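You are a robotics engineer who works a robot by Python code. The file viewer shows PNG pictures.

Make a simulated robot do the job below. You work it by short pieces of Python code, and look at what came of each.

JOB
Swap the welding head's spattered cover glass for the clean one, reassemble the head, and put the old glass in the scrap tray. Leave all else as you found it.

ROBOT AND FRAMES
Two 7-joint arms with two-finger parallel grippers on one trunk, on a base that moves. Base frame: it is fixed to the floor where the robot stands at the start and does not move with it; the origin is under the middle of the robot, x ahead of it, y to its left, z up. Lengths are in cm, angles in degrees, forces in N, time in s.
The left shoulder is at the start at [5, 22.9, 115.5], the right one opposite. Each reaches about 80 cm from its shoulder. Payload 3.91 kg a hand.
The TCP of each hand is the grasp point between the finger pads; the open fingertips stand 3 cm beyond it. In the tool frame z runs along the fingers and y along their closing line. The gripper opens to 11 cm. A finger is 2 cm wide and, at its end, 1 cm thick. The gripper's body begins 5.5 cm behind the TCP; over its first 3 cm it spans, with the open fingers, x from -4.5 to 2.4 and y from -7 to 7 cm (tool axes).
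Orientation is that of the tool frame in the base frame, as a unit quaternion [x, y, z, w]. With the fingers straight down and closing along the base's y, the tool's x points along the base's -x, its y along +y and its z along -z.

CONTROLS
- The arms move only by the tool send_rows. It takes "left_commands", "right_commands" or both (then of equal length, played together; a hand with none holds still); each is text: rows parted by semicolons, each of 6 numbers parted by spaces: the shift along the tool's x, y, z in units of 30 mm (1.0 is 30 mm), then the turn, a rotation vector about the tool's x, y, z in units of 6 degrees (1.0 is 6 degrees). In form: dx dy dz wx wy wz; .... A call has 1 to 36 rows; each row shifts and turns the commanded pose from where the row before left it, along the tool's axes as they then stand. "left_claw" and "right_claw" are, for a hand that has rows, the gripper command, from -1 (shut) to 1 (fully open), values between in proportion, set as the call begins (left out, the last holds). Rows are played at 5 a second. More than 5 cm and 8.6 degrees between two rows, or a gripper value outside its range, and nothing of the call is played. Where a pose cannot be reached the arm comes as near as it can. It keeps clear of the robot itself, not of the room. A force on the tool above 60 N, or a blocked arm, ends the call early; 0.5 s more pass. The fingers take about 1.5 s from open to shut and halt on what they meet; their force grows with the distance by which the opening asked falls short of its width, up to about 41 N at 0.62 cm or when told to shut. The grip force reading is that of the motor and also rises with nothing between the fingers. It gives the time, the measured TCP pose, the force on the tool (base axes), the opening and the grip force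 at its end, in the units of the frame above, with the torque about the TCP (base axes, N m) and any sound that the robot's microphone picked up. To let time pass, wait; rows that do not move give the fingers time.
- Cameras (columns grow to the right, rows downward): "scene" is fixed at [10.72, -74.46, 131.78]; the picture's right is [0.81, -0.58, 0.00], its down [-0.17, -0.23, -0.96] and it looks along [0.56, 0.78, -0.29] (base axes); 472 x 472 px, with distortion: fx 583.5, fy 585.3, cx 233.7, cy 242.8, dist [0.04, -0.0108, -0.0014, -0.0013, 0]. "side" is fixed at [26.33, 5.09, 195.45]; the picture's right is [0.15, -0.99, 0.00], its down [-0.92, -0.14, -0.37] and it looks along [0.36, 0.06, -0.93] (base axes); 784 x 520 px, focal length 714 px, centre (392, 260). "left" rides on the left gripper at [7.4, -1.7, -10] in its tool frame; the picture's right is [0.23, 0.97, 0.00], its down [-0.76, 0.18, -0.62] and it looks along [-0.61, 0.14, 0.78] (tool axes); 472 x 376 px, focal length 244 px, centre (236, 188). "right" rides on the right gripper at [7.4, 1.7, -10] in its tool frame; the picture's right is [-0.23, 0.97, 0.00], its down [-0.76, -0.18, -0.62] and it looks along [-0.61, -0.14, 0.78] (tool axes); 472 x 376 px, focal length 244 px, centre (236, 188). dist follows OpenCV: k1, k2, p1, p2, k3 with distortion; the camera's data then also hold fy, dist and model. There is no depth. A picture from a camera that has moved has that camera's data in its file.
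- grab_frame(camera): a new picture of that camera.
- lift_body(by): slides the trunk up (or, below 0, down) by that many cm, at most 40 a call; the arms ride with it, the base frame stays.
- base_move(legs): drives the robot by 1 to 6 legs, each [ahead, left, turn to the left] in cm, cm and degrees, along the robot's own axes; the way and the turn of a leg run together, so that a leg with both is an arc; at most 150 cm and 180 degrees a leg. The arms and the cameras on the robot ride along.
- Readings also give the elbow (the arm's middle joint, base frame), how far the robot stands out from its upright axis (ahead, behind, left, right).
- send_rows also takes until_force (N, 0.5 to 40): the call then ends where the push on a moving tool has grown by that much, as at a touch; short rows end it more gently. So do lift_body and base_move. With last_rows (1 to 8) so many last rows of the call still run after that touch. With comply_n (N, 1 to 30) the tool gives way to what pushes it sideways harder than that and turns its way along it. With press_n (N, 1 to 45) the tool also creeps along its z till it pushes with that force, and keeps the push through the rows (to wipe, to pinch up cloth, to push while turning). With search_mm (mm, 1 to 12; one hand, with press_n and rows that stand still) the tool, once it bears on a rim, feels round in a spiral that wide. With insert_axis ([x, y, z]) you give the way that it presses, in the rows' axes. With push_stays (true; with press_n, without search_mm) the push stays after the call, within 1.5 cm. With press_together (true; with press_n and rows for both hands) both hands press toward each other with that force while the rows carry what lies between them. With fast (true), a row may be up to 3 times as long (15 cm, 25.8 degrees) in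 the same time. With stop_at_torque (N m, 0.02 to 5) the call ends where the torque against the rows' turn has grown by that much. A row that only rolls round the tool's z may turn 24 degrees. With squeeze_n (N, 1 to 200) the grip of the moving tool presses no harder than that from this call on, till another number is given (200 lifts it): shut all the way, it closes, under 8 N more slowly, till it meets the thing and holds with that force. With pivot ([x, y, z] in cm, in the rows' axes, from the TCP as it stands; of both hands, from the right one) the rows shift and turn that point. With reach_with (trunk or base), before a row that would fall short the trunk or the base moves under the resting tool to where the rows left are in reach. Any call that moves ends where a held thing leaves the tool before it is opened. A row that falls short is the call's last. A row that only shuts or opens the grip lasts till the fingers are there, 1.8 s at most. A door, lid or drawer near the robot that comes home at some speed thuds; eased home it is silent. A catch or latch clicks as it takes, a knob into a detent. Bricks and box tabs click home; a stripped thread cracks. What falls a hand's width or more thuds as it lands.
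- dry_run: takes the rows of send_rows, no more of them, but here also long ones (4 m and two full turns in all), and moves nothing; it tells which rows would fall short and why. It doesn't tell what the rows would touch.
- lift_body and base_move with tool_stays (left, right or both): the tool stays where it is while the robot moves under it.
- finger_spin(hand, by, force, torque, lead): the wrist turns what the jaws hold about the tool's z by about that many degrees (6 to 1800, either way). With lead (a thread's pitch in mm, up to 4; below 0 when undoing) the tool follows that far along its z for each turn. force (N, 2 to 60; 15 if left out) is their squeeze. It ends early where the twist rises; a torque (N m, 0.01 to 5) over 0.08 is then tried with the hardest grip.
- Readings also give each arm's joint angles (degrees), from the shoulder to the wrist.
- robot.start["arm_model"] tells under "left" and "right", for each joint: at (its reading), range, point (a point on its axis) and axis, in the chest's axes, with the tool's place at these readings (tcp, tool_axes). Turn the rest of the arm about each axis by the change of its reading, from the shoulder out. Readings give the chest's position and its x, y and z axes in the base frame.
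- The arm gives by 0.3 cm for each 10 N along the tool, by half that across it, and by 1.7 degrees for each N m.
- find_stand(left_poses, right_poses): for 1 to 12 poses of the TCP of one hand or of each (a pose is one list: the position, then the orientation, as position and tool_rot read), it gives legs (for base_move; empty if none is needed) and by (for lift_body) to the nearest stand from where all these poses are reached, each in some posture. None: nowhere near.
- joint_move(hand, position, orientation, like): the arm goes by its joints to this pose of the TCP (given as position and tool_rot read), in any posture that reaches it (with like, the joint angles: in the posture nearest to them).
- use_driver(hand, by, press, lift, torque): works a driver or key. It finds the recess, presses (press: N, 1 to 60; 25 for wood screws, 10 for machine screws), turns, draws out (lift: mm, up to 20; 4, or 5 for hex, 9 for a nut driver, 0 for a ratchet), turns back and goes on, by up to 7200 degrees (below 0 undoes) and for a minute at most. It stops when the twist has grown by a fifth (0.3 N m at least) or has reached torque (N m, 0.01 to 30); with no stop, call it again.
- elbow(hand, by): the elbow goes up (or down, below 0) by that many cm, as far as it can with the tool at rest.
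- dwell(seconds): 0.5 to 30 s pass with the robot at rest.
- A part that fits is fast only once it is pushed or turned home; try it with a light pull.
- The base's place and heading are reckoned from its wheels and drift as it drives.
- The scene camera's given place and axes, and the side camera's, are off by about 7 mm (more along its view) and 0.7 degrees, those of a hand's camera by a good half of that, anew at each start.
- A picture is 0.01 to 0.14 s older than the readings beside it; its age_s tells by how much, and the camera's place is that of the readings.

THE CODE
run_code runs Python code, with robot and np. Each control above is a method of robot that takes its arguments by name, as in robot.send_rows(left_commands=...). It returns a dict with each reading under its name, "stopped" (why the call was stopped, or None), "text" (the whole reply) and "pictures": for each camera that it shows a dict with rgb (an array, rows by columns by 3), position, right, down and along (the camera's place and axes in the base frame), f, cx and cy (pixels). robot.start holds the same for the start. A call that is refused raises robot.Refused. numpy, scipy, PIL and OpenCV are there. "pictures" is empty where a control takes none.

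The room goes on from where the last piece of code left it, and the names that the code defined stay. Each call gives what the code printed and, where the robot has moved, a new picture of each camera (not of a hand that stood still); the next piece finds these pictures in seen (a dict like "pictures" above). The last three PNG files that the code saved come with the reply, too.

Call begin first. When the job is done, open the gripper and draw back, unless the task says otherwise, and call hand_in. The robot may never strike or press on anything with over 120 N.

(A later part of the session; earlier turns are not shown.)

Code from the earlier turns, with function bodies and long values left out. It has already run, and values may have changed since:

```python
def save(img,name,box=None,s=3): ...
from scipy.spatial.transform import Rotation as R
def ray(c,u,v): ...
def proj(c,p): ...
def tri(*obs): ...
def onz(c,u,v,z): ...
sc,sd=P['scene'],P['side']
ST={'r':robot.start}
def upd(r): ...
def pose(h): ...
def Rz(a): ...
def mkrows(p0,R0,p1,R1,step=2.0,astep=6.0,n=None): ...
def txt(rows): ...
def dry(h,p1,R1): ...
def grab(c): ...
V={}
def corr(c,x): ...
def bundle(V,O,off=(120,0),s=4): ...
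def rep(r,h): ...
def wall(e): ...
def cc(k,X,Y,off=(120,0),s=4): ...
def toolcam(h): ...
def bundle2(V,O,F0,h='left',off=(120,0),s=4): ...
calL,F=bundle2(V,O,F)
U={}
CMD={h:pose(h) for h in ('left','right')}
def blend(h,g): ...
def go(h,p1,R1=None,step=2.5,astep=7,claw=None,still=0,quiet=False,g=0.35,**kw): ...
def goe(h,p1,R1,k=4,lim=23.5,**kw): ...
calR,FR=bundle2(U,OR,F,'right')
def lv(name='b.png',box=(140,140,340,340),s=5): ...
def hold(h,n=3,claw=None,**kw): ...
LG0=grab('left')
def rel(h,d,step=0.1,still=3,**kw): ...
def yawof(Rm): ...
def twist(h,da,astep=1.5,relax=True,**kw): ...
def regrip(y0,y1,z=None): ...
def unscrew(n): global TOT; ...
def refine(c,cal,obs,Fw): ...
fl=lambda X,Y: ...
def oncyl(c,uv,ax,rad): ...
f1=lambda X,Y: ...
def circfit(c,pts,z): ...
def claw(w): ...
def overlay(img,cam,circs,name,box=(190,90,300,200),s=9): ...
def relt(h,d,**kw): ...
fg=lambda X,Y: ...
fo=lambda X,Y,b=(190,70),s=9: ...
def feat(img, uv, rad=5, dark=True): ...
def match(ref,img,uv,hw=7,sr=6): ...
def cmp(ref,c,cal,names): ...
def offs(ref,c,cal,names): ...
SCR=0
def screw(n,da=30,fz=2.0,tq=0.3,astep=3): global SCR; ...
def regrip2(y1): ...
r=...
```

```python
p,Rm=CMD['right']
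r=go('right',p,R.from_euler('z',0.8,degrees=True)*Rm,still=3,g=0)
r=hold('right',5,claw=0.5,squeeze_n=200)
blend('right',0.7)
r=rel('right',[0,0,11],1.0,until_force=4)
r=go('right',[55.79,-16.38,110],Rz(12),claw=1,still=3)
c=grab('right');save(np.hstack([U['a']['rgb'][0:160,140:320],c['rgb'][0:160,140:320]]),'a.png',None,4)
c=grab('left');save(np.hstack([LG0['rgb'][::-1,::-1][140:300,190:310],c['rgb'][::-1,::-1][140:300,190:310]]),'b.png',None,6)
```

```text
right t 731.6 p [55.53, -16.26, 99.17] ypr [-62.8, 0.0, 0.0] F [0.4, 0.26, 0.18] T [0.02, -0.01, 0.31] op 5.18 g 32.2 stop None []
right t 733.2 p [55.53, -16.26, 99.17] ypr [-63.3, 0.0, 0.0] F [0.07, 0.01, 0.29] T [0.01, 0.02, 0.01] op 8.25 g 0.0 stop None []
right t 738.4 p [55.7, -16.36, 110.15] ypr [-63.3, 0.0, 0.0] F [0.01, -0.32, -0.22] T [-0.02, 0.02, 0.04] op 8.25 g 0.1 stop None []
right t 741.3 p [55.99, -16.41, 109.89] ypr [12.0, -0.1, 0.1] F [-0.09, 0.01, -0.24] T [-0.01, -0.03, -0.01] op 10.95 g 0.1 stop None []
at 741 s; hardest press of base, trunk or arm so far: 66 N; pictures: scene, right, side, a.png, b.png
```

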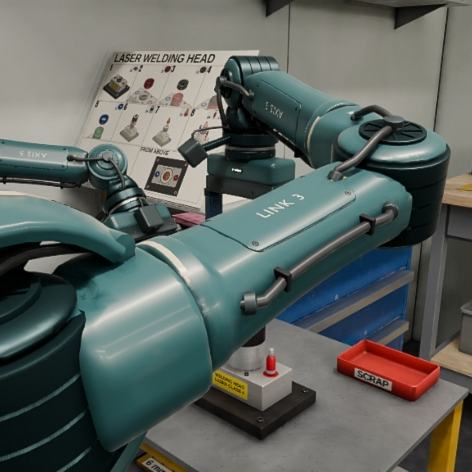

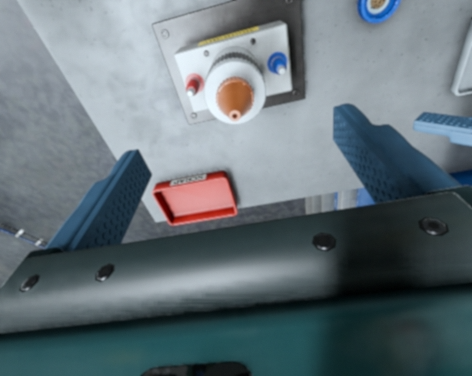

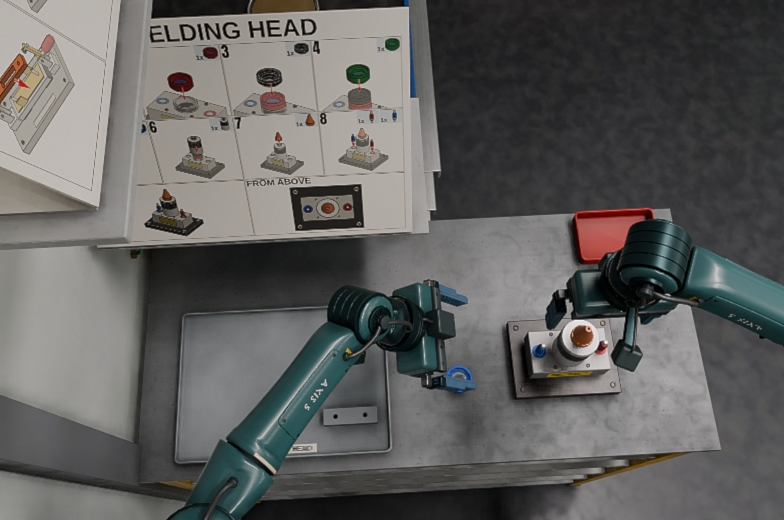

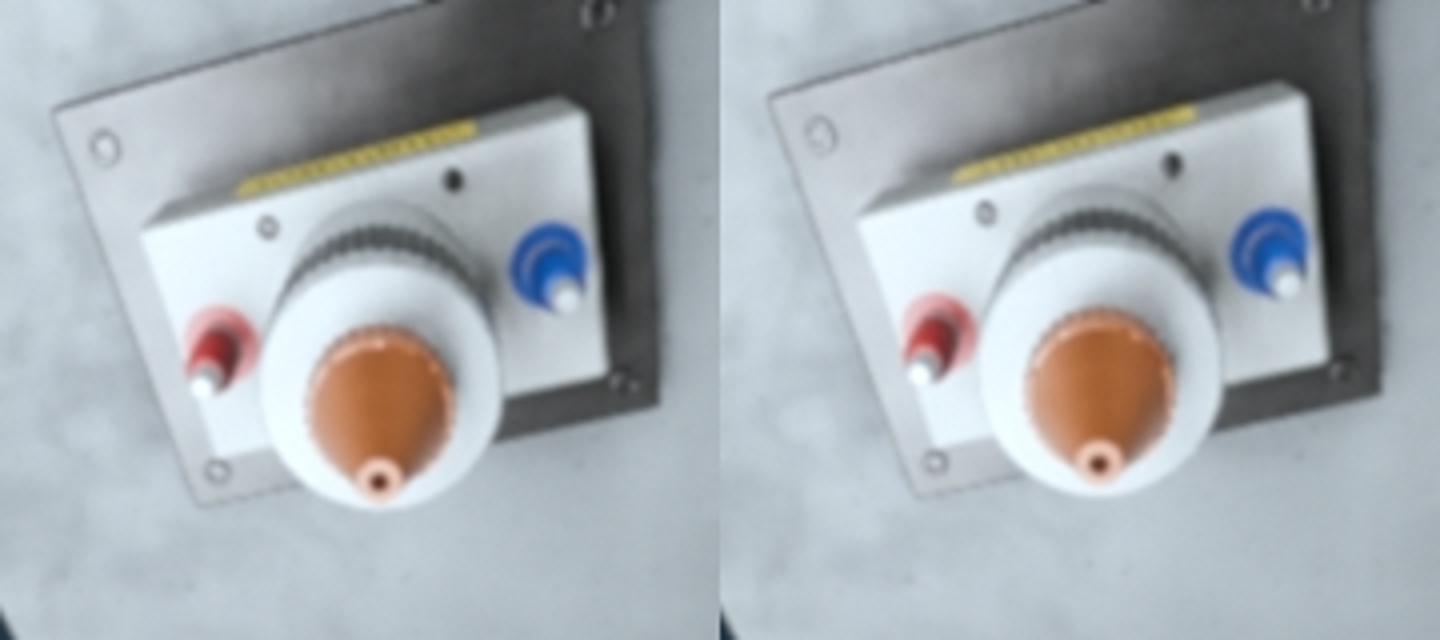

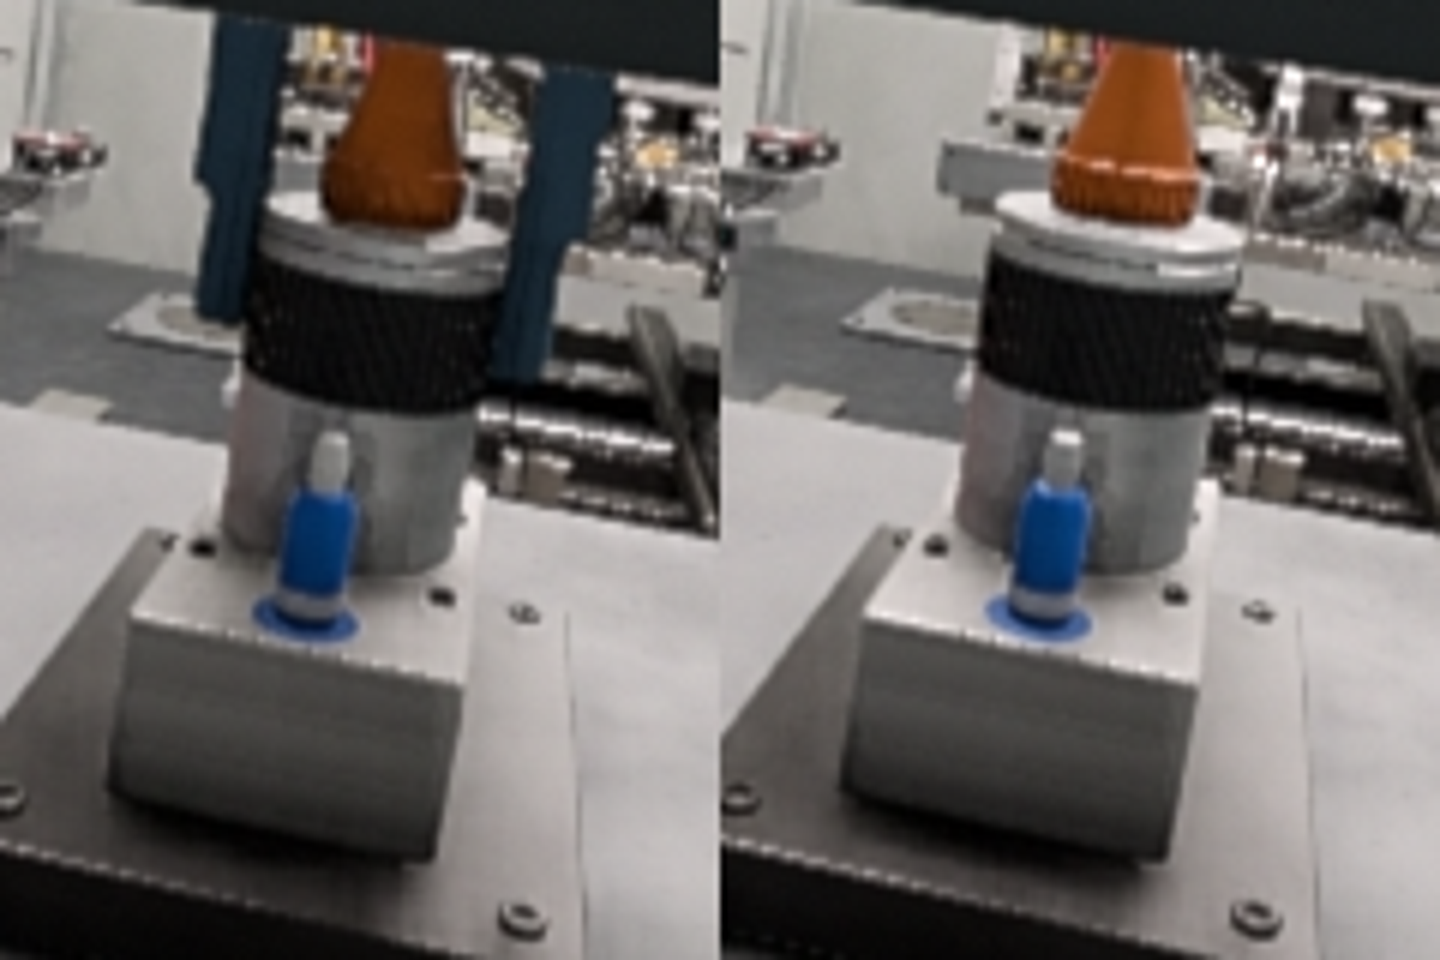

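```python
r=goe('left',[50,4,108],Rz(282),2)
r=goe('left',[47,16,106],Rz(282),4)
ca=corr(U['a'],calR);cb=corr(U['b'],calR);cl=corr(V['a2'],calL)
f4=lambda X,Y:(120+X/4,Y/4)
for z in (88,89):
    print(z,[onz(ca,*f4(*p),z).tolist() for p in [(137,772),(205,905),(468,860),(420,712)]])
print(tri((sc,337,360),(sd,578,263)),tri((sc,366,339),(sd,573,212)))
def Rt(yaw,t): return R.from_euler('z',yaw,degrees=True)*R.from_euler('y',-t,degrees=True)*Rz(0)
def tcpfor(p,Rm,zt=2.6): return np.array(p,float)-Rm.apply([0,0,zt])
R1=Rt(45,25);R2=Rt(20,25)
print(robot.find_stand(right_poses=[list(tcpfor([50,-1,87.15],R1))+list(R1.as_quat()),list(tcpfor([77.5,-25,87.4],R2))+list(R2.as_quat()),list(tcpfor([77.5,-25,95],R2))+list(R2.as_quat())])['text'])
```

```text
left t 743.4 p [50.03, 4.09, 108.12] ypr [-77.8, 0.1, -0.1] F [-0.5, 0.6, -0.2] T [0.0, -0.03, -0.02] op 10.98 g 0.1 stop None []
 elbow [24.39, 19.95, 126.8] wall 14.4 [119.7, 42.5, -110.3, 94.4, -68.7, 89.2, 138.0]
left t 746.5 p [47.13, 15.97, 105.96] ypr [-77.9, 0.1, -0.1] F [0.2, 0.0, 0.6] T [0.0, 0.04, 0.0] op 10.98 g 0.0 stop None []
 elbow [18.55, 24.73, 123.71] wall 20.3 [119.8, 57.9, -113.8, 93.3, -74.6, 91.1, 122.4]
88 [[74.87, -30.27, 88.0], [83.1, -28.93, 88.0], [80.32, -16.42, 88.0], [71.95, -18.22, 88.0]]
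89 [[74.05, -29.82, 89.0], [82.02, -28.51, 89.0], [79.32, -16.41, 89.0], [71.22, -18.14, 89.0]]
(array([ 71.19, -17.79,  88.95]), [0.48, 0.48]) (array([ 79.58, -16.21,  89.6 ]), [0.66, 0.66])
legs: [[0.0, 0.0, 15.0]]
by: 0.0
at 747 s; hardest press of base, trunk or arm so far: 66 N; pictures: scene, left, side
```

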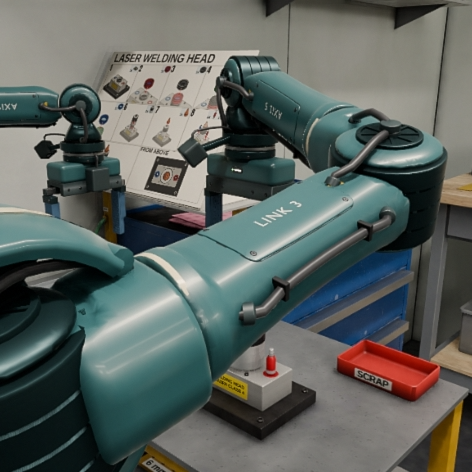

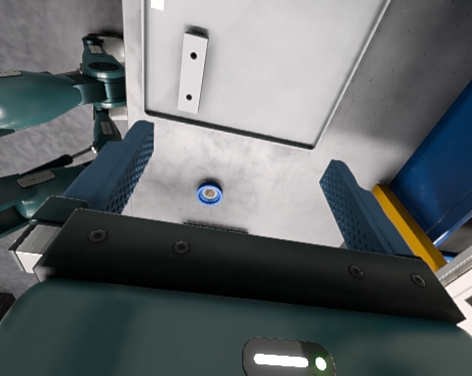

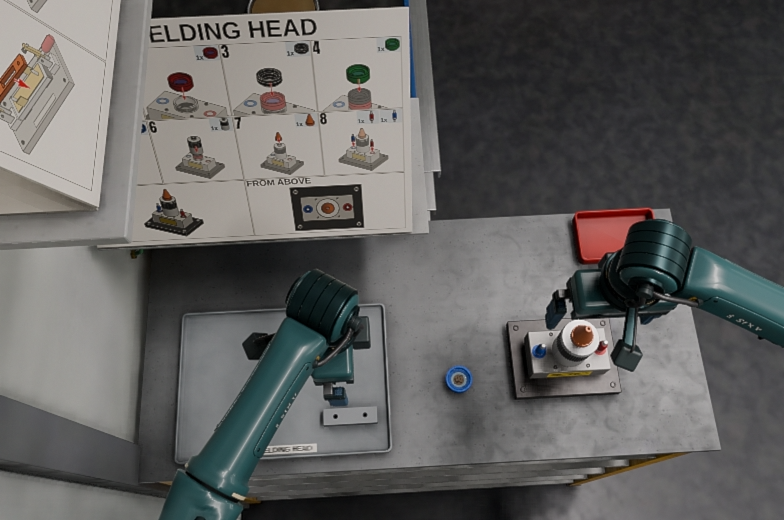

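```python
def dryp(h,way):
    p0,R0=CMD[h];rows=[]
    n=36//len(way)
    for p1,R1 in way:
        rows+=mkrows(p0,R0,p1,R1,n=min(n,5));p0,R0=np.array(p1,float),R1
    print(robot.dry_run(**{h+'_commands':txt(rows)})['text'])
for t in (25,32):
    R1=Rt(35,t);R2=Rt(14,t)
    a=tcpfor([50,-1,87.15],R1);b=tcpfor([76.7,-24,87.45],R2)
    print(t)
    dryp('right',[([48,-4,111],R1),(a+[0,0,6],R1),(a,R1),([48,-4,111],R1),([70,-26,111],R2),(b+[0,0,6],R2),(b,R2)])
```

```text
25
every row is in reach
32
every row is in reach
at 747 s; hardest press of base, trunk or arm so far: 66 N; pictures: scene, side
```

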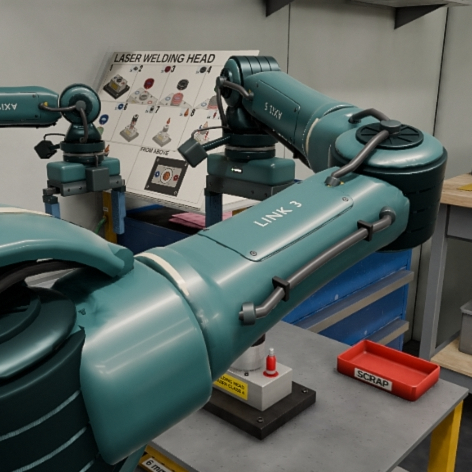

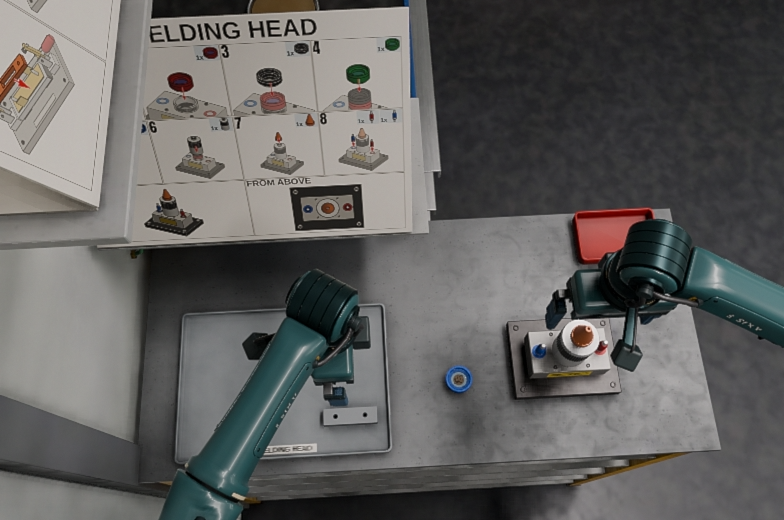

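```python
R1=Rt(35,25);R2=Rt(22,25)
a=tcpfor([49.98,-0.98,87.15],R1)
r=goe('right',[48.5,-3,111],R1,2,claw=claw(6.5))
r=goe('right',a+[0,0,9],R1,2,step=1.5)
r=goe('right',a+[0,0,2.5],R1,2,step=0.8,still=3,until_force=4)
c=grab('right');overlay(c['rgb'],corr(c,calR),[(49.98,-0.98,87.5,1.97,'yellow')],'a.png',box=(180,50,290,160))
```

```text
right t 749.2 p [48.48, -3.03, 111.0] ypr [35.4, -24.9, -0.2] F [0.2, -0.9, 0.9] T [0.01, -0.03, 0.0] op 6.55 g 0.1 stop None []
 elbow [45.44, -37.09, 123.87] wall 20.4 [105.2, -5.8, -83.3, 80.6, -98.3, 86.7, -116.0]
right t 752.1 p [49.23, -1.65, 98.56] ypr [34.8, -24.8, -0.1] F [0.1, -0.5, 0.2] T [0.0, -0.02, -0.03] op 6.55 g 0.0 stop None []
 elbow [45.96, -35.94, 117.86] wall 20.4 [94.3, -7.7, -94.2, 80.8, -108.2, 76.3, -111.0]
right t 756.2 p [49.12, -1.72, 91.88] ypr [35.1, -25.2, -0.1] F [-0.07, -0.01, 0.21] T [-0.02, 0.01, 0.01] op 6.55 g 0.0 stop None []
 elbow [45.85, -35.84, 114.38] wall 20.4 [88.4, -8.3, -100.2, 79.8, -114.0, 70.6, -108.6]
at 756 s; hardest press of base, trunk or arm so far: 66 N; pictures: scene, right, side, a.png
```

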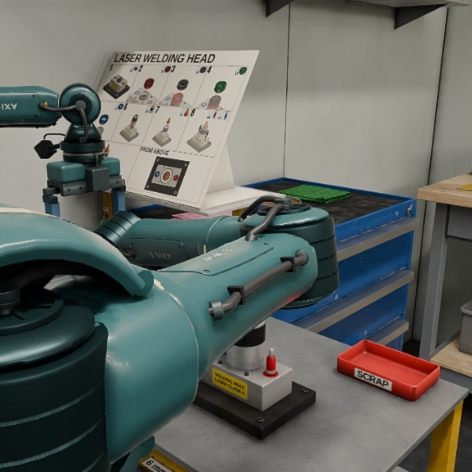

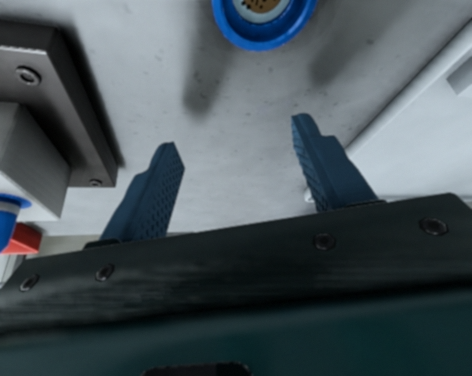

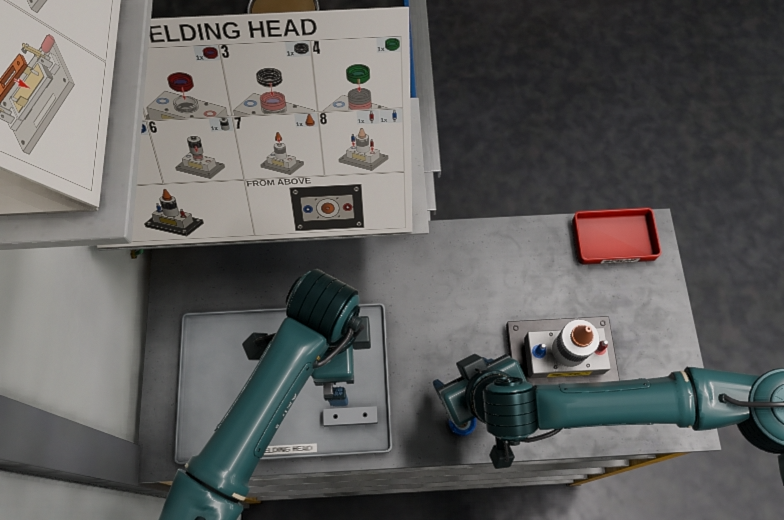

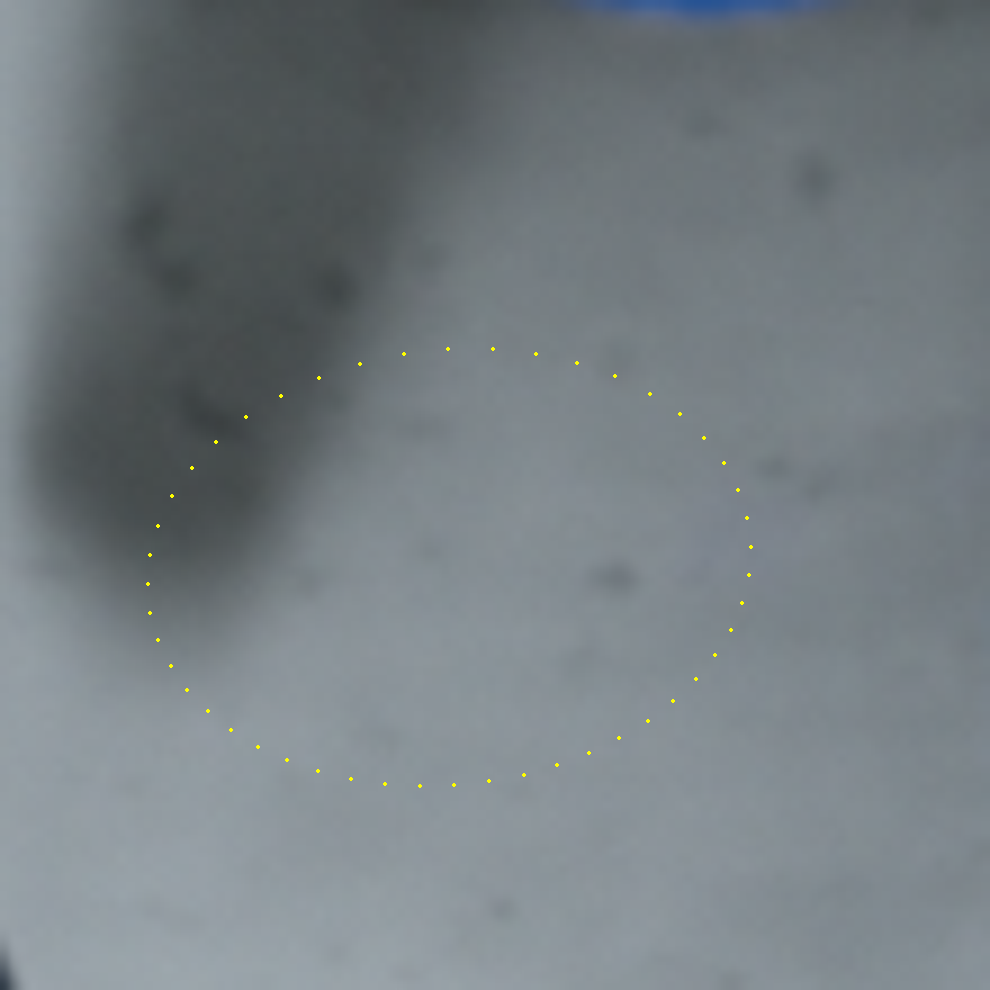

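```python
print(r['text'])
s2=grab('side');c=grab('right')
print('side now',onz(sd,461,428,87.3),'side before',onz(sd,458,379,87.3))
cr=corr(c,calR);print(cr['position'])
print(circfit(cr,[(212,3),(318,3),(262,51),(228,38),(297,35)],87.5))
save(s2['rgb'],'a.png',(400,330,560,480),6)
save(c['rgb'],'b.png',(160,0,360,160),5)
cl=grab('left');save(cl['rgb'],'c.png',(80,60,340,260),4)
```

```text
time: 756.2
left_position: [47.13, 15.95, 105.98]
left_tool_rot: [0.629, 0.778, 0.0, -0.001]
left_contact_force: [-0.1, -0.1, -0.3]
left_mean force: [-0.03, 0.4, 0.0]
left_wrist_torque: [0.0, 0.01, 0.0]
left_opening: 10.98
left_grasp_force: 0.0
left_joint angles: [119.8, 57.9, -113.8, 93.4, -74.6, 91.1, 122.5]
left_elbow: [18.46, 24.8, 123.95]
right_position: [49.12, -1.72, 91.88]
right_tool_rot: [-0.294, 0.931, 0.065, 0.208]
right_contact_force: [1.0, -0.1, -0.4]
right_mean force: [-0.07, -0.01, 0.21]
right_wrist_torque: [-0.02, 0.01, 0.01]
right_opening: 6.55
right_grasp_force: 0.0
right_joint angles: [88.4, -8.3, -100.2, 79.8, -114.0, 70.6, -108.6]
right_elbow: [45.85, -35.84, 114.38]
right joints allow a turn about the tool's z of: [310.0, -60.0]
trunk travel left (down, up): [-37.6, 12.7]
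robot x, y, heading: [7.6, -27.07, 11.9]
stands out: [54.4, 29.5, 55.0, 29.5]
chest position: [7.75, -26.9, 115.63]
chest axes: [[0.9781, 0.2081, 0.0], [-0.2081, 0.9781, 0.0], [0.0, 0.0, 1.0]]
hardest press of base, trunk or arm so far: 66 N
stops so far: 1
side now [43.29 -2.71 87.3 ] side before [50.53 -1.4  87.3 ]
[40.16005461 -5.8409778  97.77557463]
(array([43.88, -1.95,  2.04]), np.float64(0.01))
at 756 s; hardest press of base, trunk or arm so far: 66 N; pictures: a.png, b.png, c.png
```

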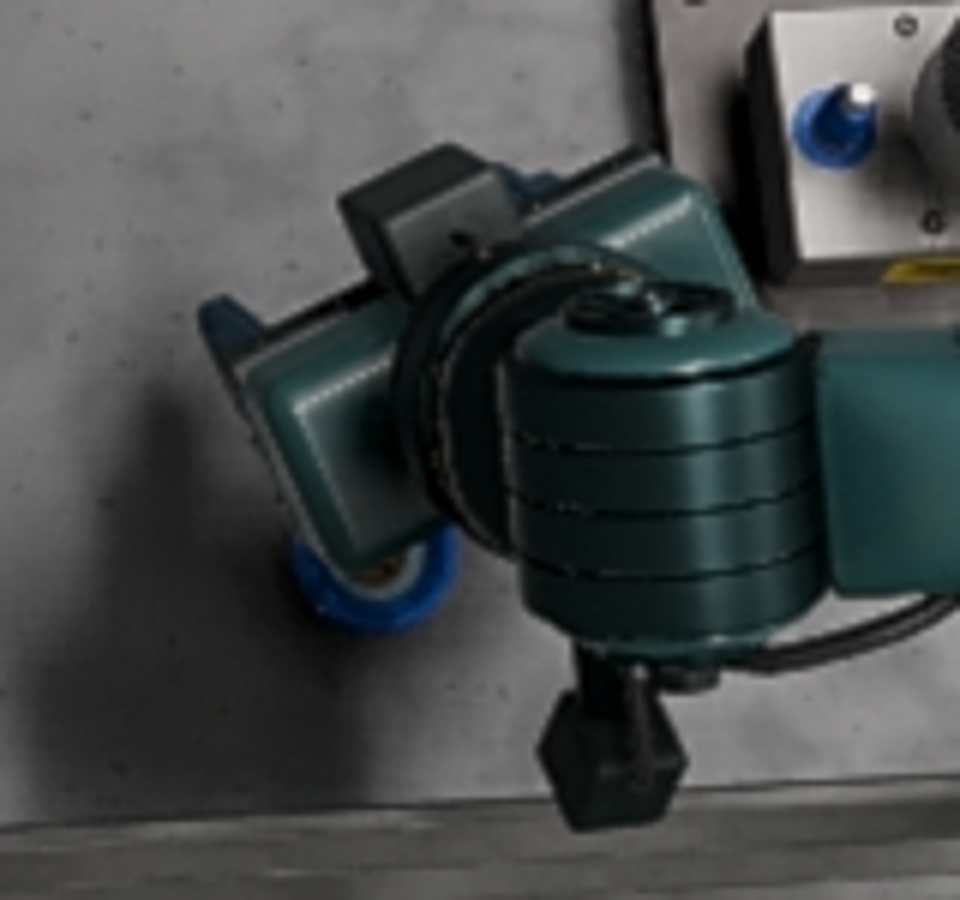

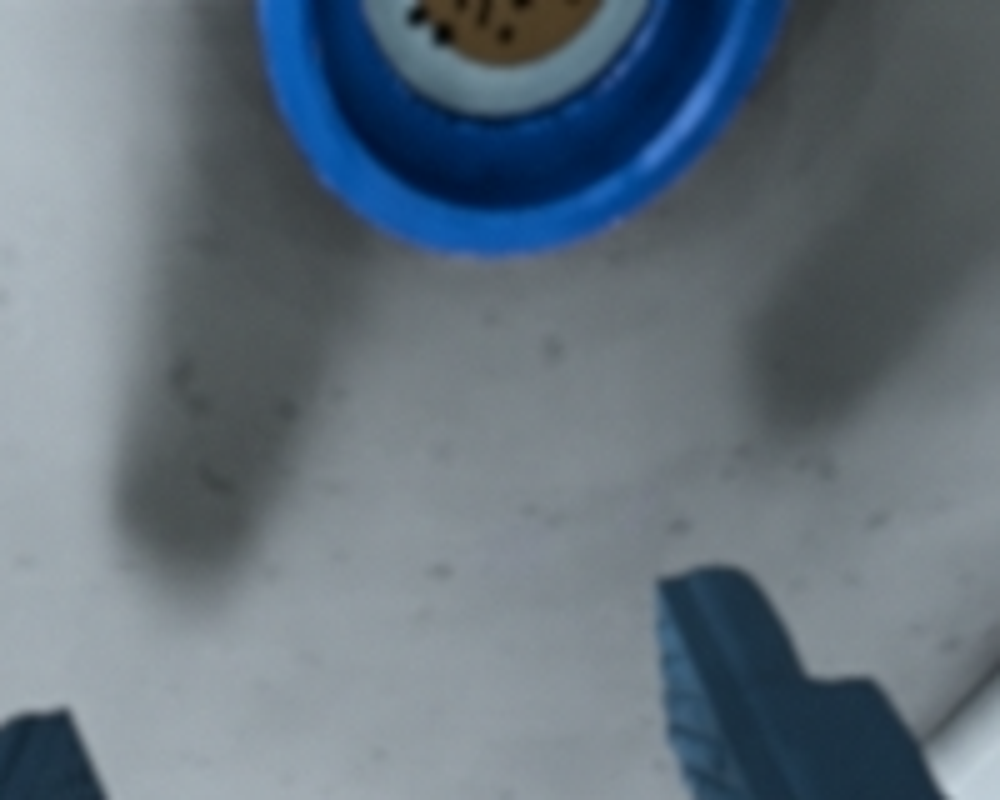

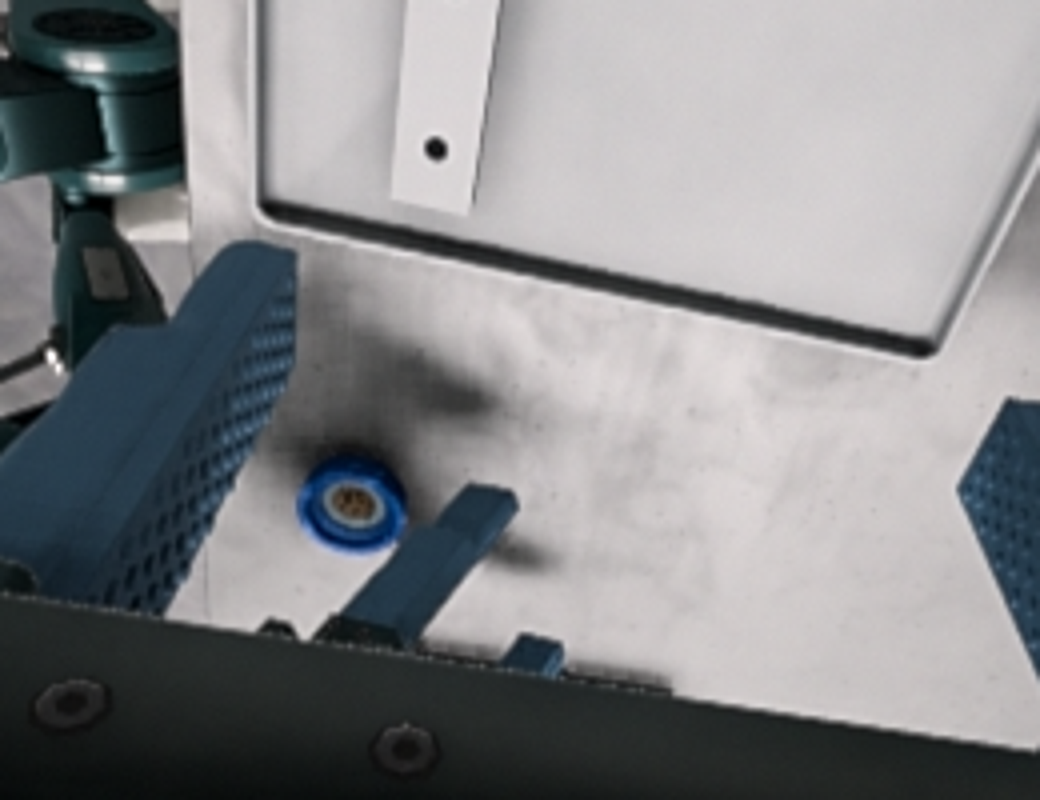

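```python
G=np.array([43.88,-1.95])
a=tcpfor([*G,87.15],R1)
r=rel('right',[0,0,1.5],0.7,still=0)
r=goe('right',a+[0,0,4],R1,2,step=1)
r=go('right',a+[0,0,2.0],R1,step=0.5,still=3,until_force=3.5)
c=grab('right');overlay(c['rgb'],corr(c,calR),[(*G,87.5,1.97,'yellow')],'a.png',box=(180,60,290,170))
```

```text
right t 757.3 p [49.07, -1.69, 93.41] ypr [35.1, -25.2, -0.1] F [0.6, -0.7, -0.1] T [0.0, -0.02, 0.01] op 6.55 g 0.1 stop None []
right t 759.7 p [43.07, -2.52, 93.39] ypr [35.1, -25.2, -0.1] F [-0.3, 0.2, 0.3] T [0.0, 0.0, 0.02] op 6.55 g 0.1 stop None []
 elbow [45.75, -35.26, 115.3] wall 20.4 [89.2, -8.9, -98.8, 91.1, -116.2, 76.7, -98.1]
right t 761.2 p [42.91, -2.49, 91.54] ypr [35.1, -25.1, -0.0] F [-0.14, -0.4, -0.44] T [-0.01, 0.0, -0.02] op 6.55 g 0.0 stop None []
at 761 s; hardest press of base, trunk or arm so far: 66 N; pictures: scene, right, side, a.png
```

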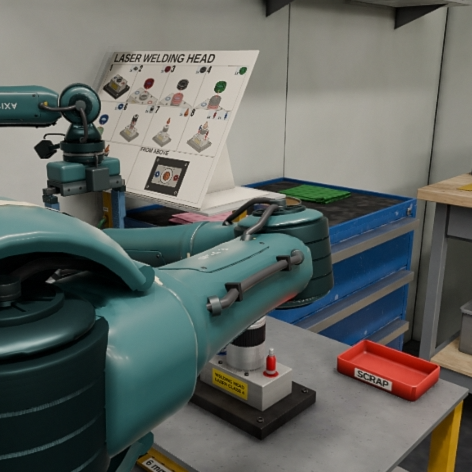

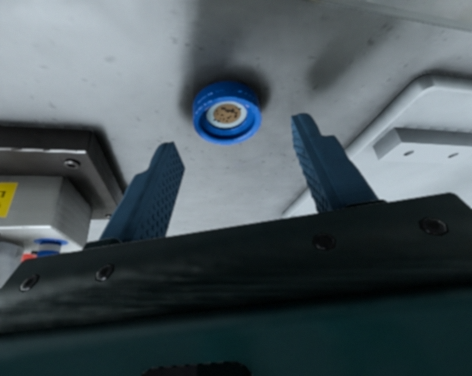

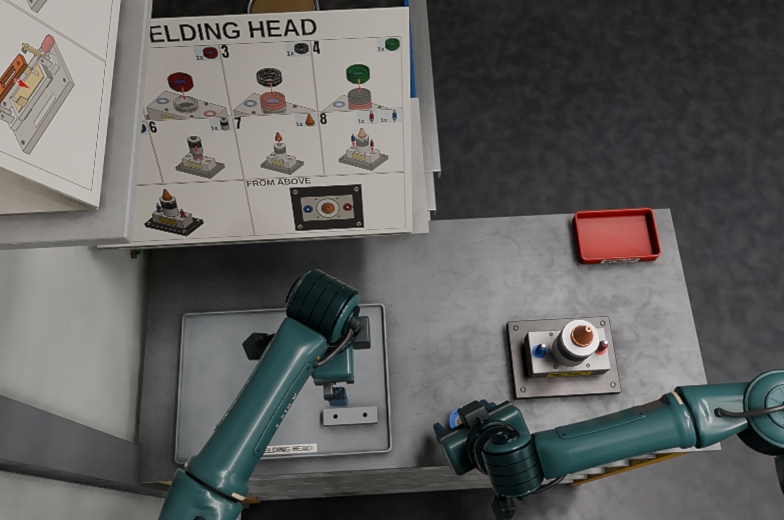

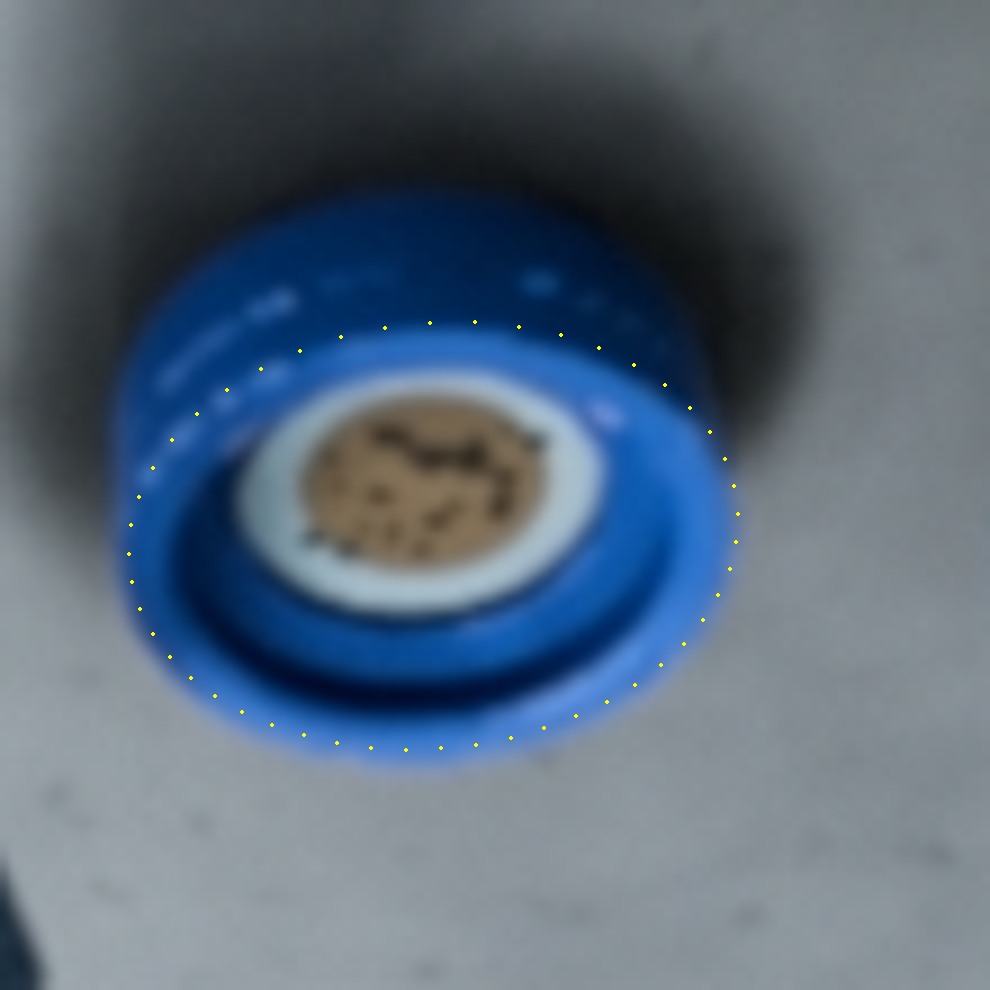

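```python
r=go('right',a+[0.08,0,-0.1],R1,step=0.25,still=3,until_force=3.5)
c=grab('right');overlay(c['rgb'],corr(c,calR),[(*G,87.5,1.97,'yellow')],'a.png',box=(180,90,290,200))
r=hold('right',4,claw=claw(4.7))
r=hold('right',8,claw=-1,squeeze_n=15)
r=rel('right',[0,0,4],0.5)
```

```text
right t 763.8 p [43.03, -2.7, 89.29] ypr [35.1, -25.1, -0.0] F [0.1, -0.23, -0.1] T [-0.01, 0.0, -0.01] op 6.55 g 0.0 stop None []
right t 765.0 p [43.03, -2.7, 89.29] ypr [35.1, -25.1, -0.0] F [0.22, 0.07, -0.07] T [-0.02, 0.0, 0.02] op 4.7 g 0.0 stop None []
right t 767.4 p [43.03, -2.7, 89.29] ypr [35.1, -25.1, -0.0] F [0.08, 0.18, -0.02] T [-0.01, -0.02, 0.0] op 3.96 g 12.0 stop None []
right t 769.7 p [43.02, -2.61, 93.41] ypr [35.1, -25.1, -0.0] F [-0.15, -0.25, -0.29] T [0.03, 0.02, -0.01] op 3.96 g 12.1 stop None []
at 770 s; hardest press of base, trunk or arm so far: 66 N; pictures: scene, right, side, a.png
```

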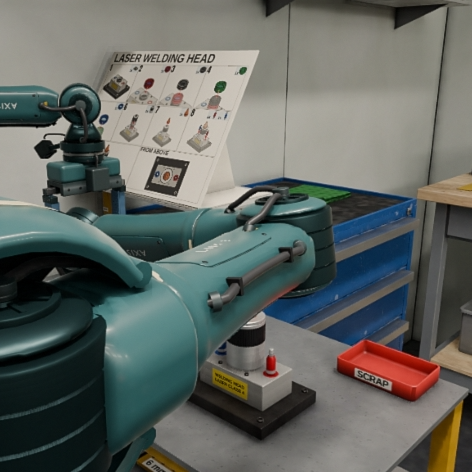

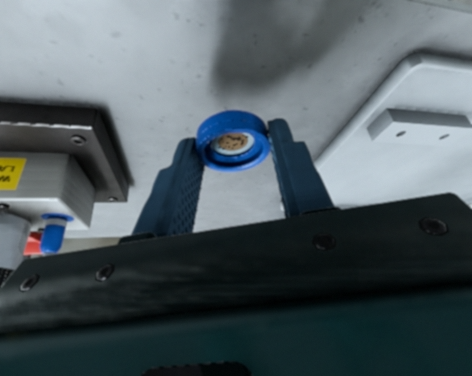

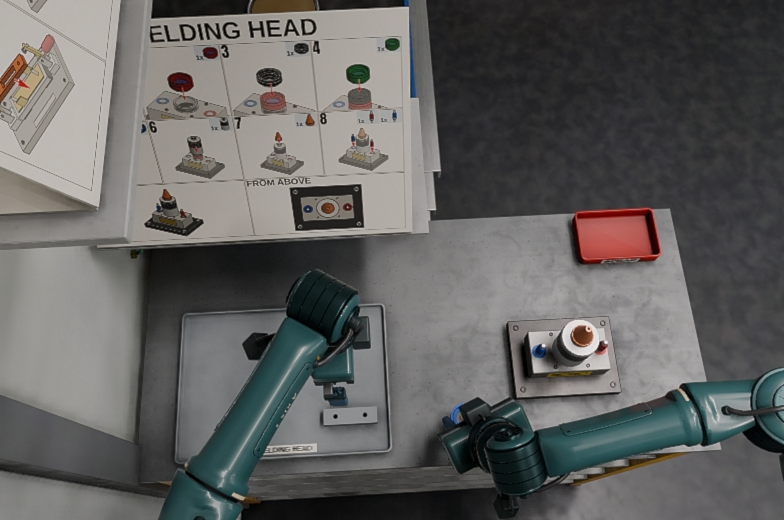

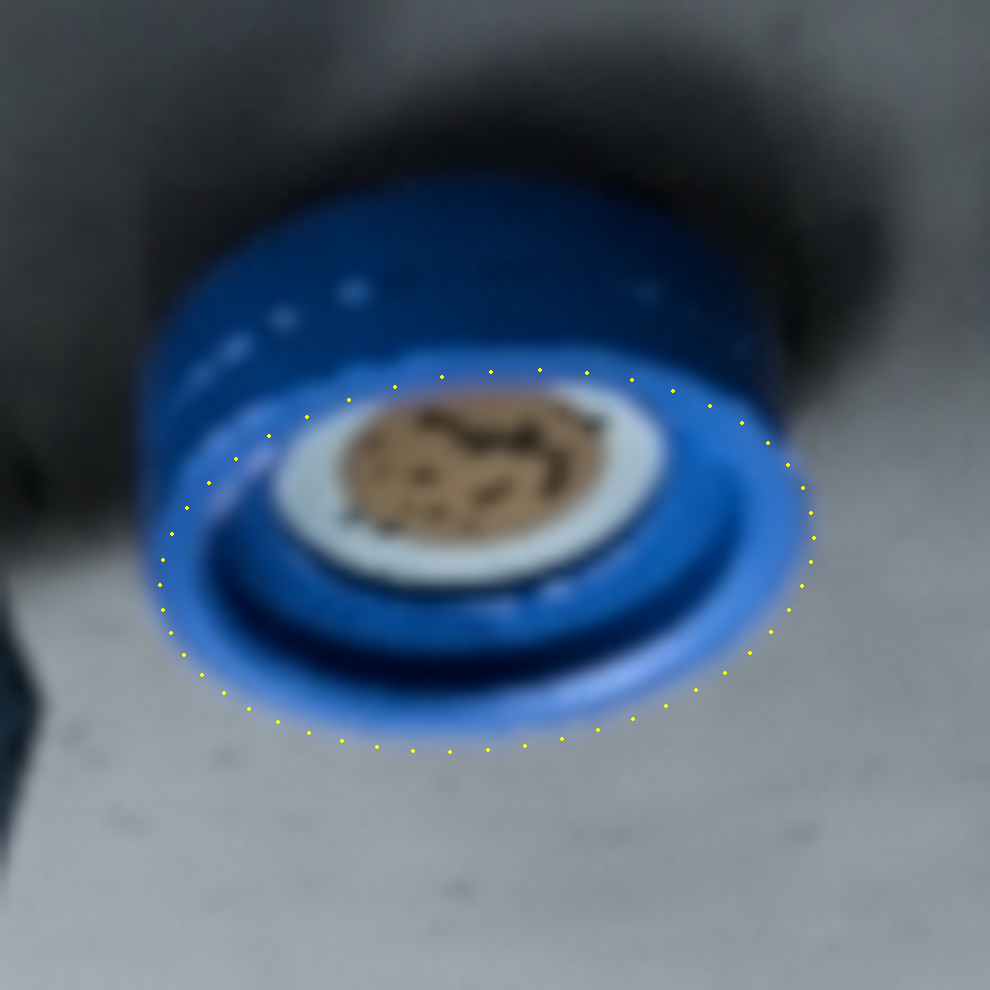

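```python
b=tcpfor([76.8,-23.9,87.4],R2)
r=goe('right',[45,-4,112],R1,2,step=2)
r=goe('right',[58,-22,112.5],Rt(28,25),2,step=2)
r=goe('right',[70,-27,110],R2,2,step=2)
r=goe('right',b+[0,0,10],R2,2,step=1.5)
r=go('right',b+[0,0,4.2],R2,step=0.8,still=3,until_force=4)
```

```text
right t 772.5 p [45.0, -4.08, 112.03] ypr [35.2, -25.0, -0.2] F [0.0, 0.1, -0.2] T [0.04, -0.03, 0.0] op 3.96 g 12.1 stop None []
 elbow [45.1, -37.8, 124.19] wall 20.3 [106.6, -5.1, -80.9, 87.3, -97.5, 89.8, -110.0]
right t 775.9 p [58.23, -22.17, 112.48] ypr [27.9, -25.2, 0.2] F [-0.6, 0.1, -0.3] T [-0.02, 0.0, -0.01] op 3.96 g 12.4 stop None []
 elbow [47.16, -54.95, 122.05] wall 20.4 [103.1, 27.4, -80.2, 98.8, -96.7, 89.6, -124.3]
right t 778.4 p [70.07, -26.96, 109.91] ypr [22.2, -24.6, 0.1] F [0.2, 0.1, -1.3] T [0.01, -0.02, -0.03] op 3.96 g 12.3 stop None []
 elbow [47.23, -55.03, 120.36] wall 20.3 [99.3, 27.8, -82.6, 76.9, -100.1, 84.0, -141.0]
right t 781.3 p [75.83, -24.28, 99.76] ypr [21.7, -25.4, 0.1] F [-0.9, 0.0, -0.5] T [-0.05, -0.03, -0.04] op 3.96 g 12.1 stop None []
 elbow [48.58, -49.74, 115.6] wall 20.0 [89.9, 18.4, -86.3, 58.9, -105.2, 71.5, -147.5]
right t 784.3 p [75.86, -24.26, 94.03] ypr [21.7, -25.4, 0.1] F [0.1, 0.06, -0.46] T [-0.02, -0.01, -0.01] op 3.96 g 12.0 stop None []
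at 784 s; hardest press of base, trunk or arm so far: 66 N; pictures: scene, right, side
```

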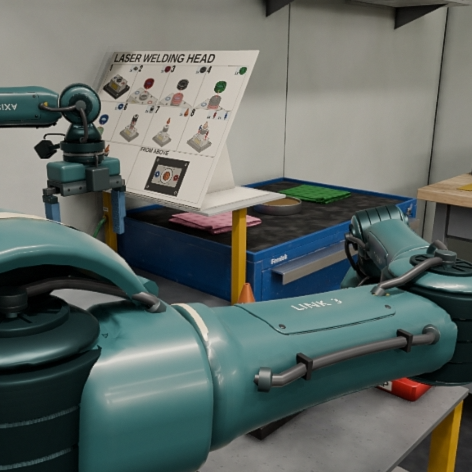

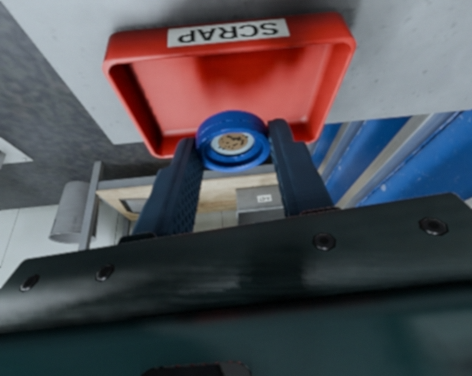

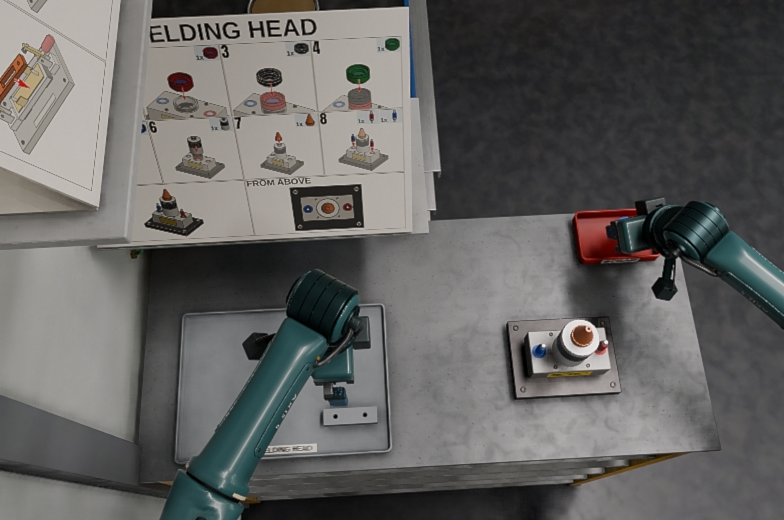

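```python
c=grab('right');cr=corr(c,calR)
Q=np.array([onz(cr,*p,89) for p in [(103,63),(156,158),(317,142),(356,41)]]);print(Q,Q.mean(0))
r=go('right',b+[0,0,1.0],R2,step=0.3,until_force=3)
if not r['stopped']:
    r=go('right',b+[0,0,-0.7],R2,step=0.06,until_force=2.5)
r=hold('right',3)
if r['right_position'][2]<90.2:
    r=hold('right',6,claw=claw(5.2),squeeze_n=200)
    r=rel('right',[0,0,7],0.6,until_force=4)
```

```text
[[ 74.22 -30.1   89.  ]
 [ 81.94 -28.62  89.  ]
 [ 79.48 -16.67  89.  ]
 [ 71.9  -18.45  89.  ]] [ 76.885 -23.46   89.   ]
right t 786.9 p [75.73, -24.31, 90.81] ypr [22.1, -25.2, -0.1] F [-0.1, -0.1, -0.4] T [0.03, 0.02, 0.0] op 3.96 g 12.0 stop None []
right t 792.1 p [75.77, -24.24, 89.75] ypr [22.1, -25.1, -0.1] F [0.5, -0.5, -0.3] T [-0.05, -0.02, 0.0] op 3.96 g 12.2 stop stopped in row 23 (right hand): the force on the tool changed by as much as was asked; the commanded pose now lies on the row's line, as far along as the tool got ["stopped in row 23 (right hand): the force on the tool changed by as much as was asked; the commanded pose now lies on the row's line, as far along as the tool got"]
right t 792.7 p [75.79, -24.23, 89.75] ypr [22.1, -25.2, -0.1] F [0.04, -0.17, 0.17] T [-0.04, 0.0, 0.03] op 3.96 g 12.0 stop None []
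right t 794.3 p [75.82, -24.31, 89.71] ypr [22.1, -25.2, -0.1] F [-0.18, -0.33, 0.03] T [-0.01, 0.0, 0.01] op 5.13 g 0.1 stop None []
right t 797.8 p [75.75, -24.39, 96.8] ypr [22.1, -25.2, -0.1] F [0.0, -0.36, -0.13] T [0.03, 0.0, 0.0] op 5.13 g 0.0 stop None []
at 798 s; hardest press of base, trunk or arm so far: 66 N; pictures: scene, right, side
```

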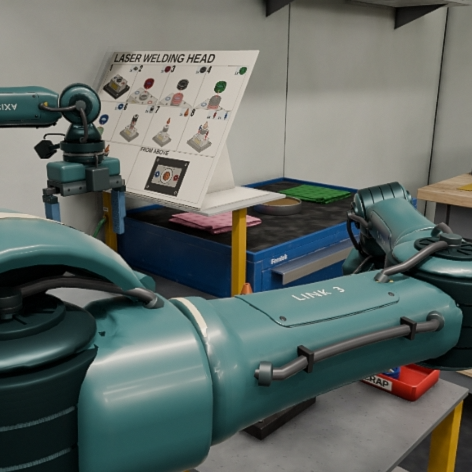

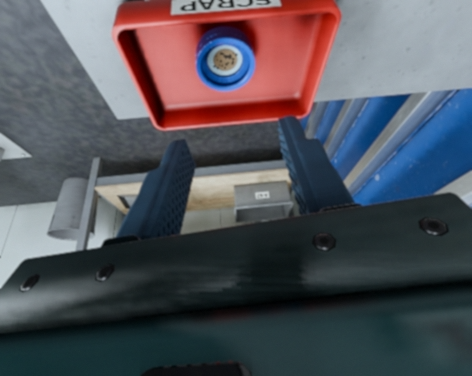

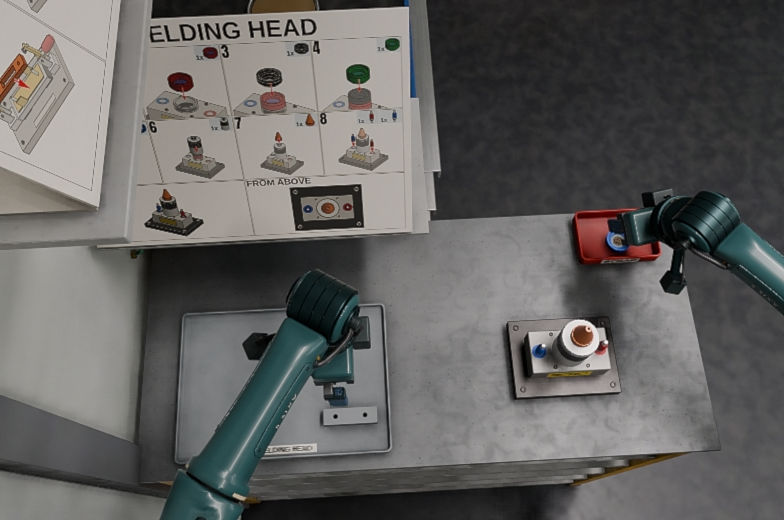

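```python
r=goe('right',[70,-30,112],R2,2,step=2,claw=1)
r=goe('right',[50,-38,118],Rz(0),3,step=2.5)
r=goe('left',[40,6,116],Rz(282),3,claw=1)
r=upd(robot.dwell(seconds=2))
s3=grab('side')
save(np.hstack([sd['rgb'][195:410,490:680],s3['rgb'][195:410,490:680]]),'a.png',None,4)
s4=grab('scene')
save(np.hstack([sc['rgb'][270:445,165:450],s4['rgb'][270:445,165:450]]),'b.png',None,2.6)
```

```text
right t 800.7 p [70.07, -30.02, 112.02] ypr [21.9, -24.9, -0.2] F [-0.4, 0.3, -0.3] T [0.01, -0.01, -0.03] op 10.98 g 0.0 stop None []
 elbow [46.72, -57.22, 120.82] wall 20.5 [101.2, 31.8, -82.0, 78.7, -98.6, 85.8, -142.9]
right t 803.8 p [50.12, -38.03, 118.0] ypr [-0.2, 0.1, -0.0] F [1.0, -0.4, 0.0] T [0.0, -0.05, 0.01] op 10.98 g 0.0 stop None []
 elbow [40.68, -65.07, 127.55] wall 20.2 [122.1, 46.5, -89.4, 104.4, -61.8, 106.9, -105.3]
left t 806.9 p [40.15, 5.97, 116.04] ypr [-77.8, -0.0, 0.2] F [-0.2, -0.4, -0.3] T [0.03, 0.01, -0.01] op 10.98 g 0.0 stop None []
 elbow [16.71, 23.26, 127.76] wall 19.3 [132.3, 56.1, -104.8, 108.7, -61.5, 102.2, 142.8]
at 809 s; hardest press of base, trunk or arm so far: 66 N; pictures: scene, right, left, side, a.png, b.png
```

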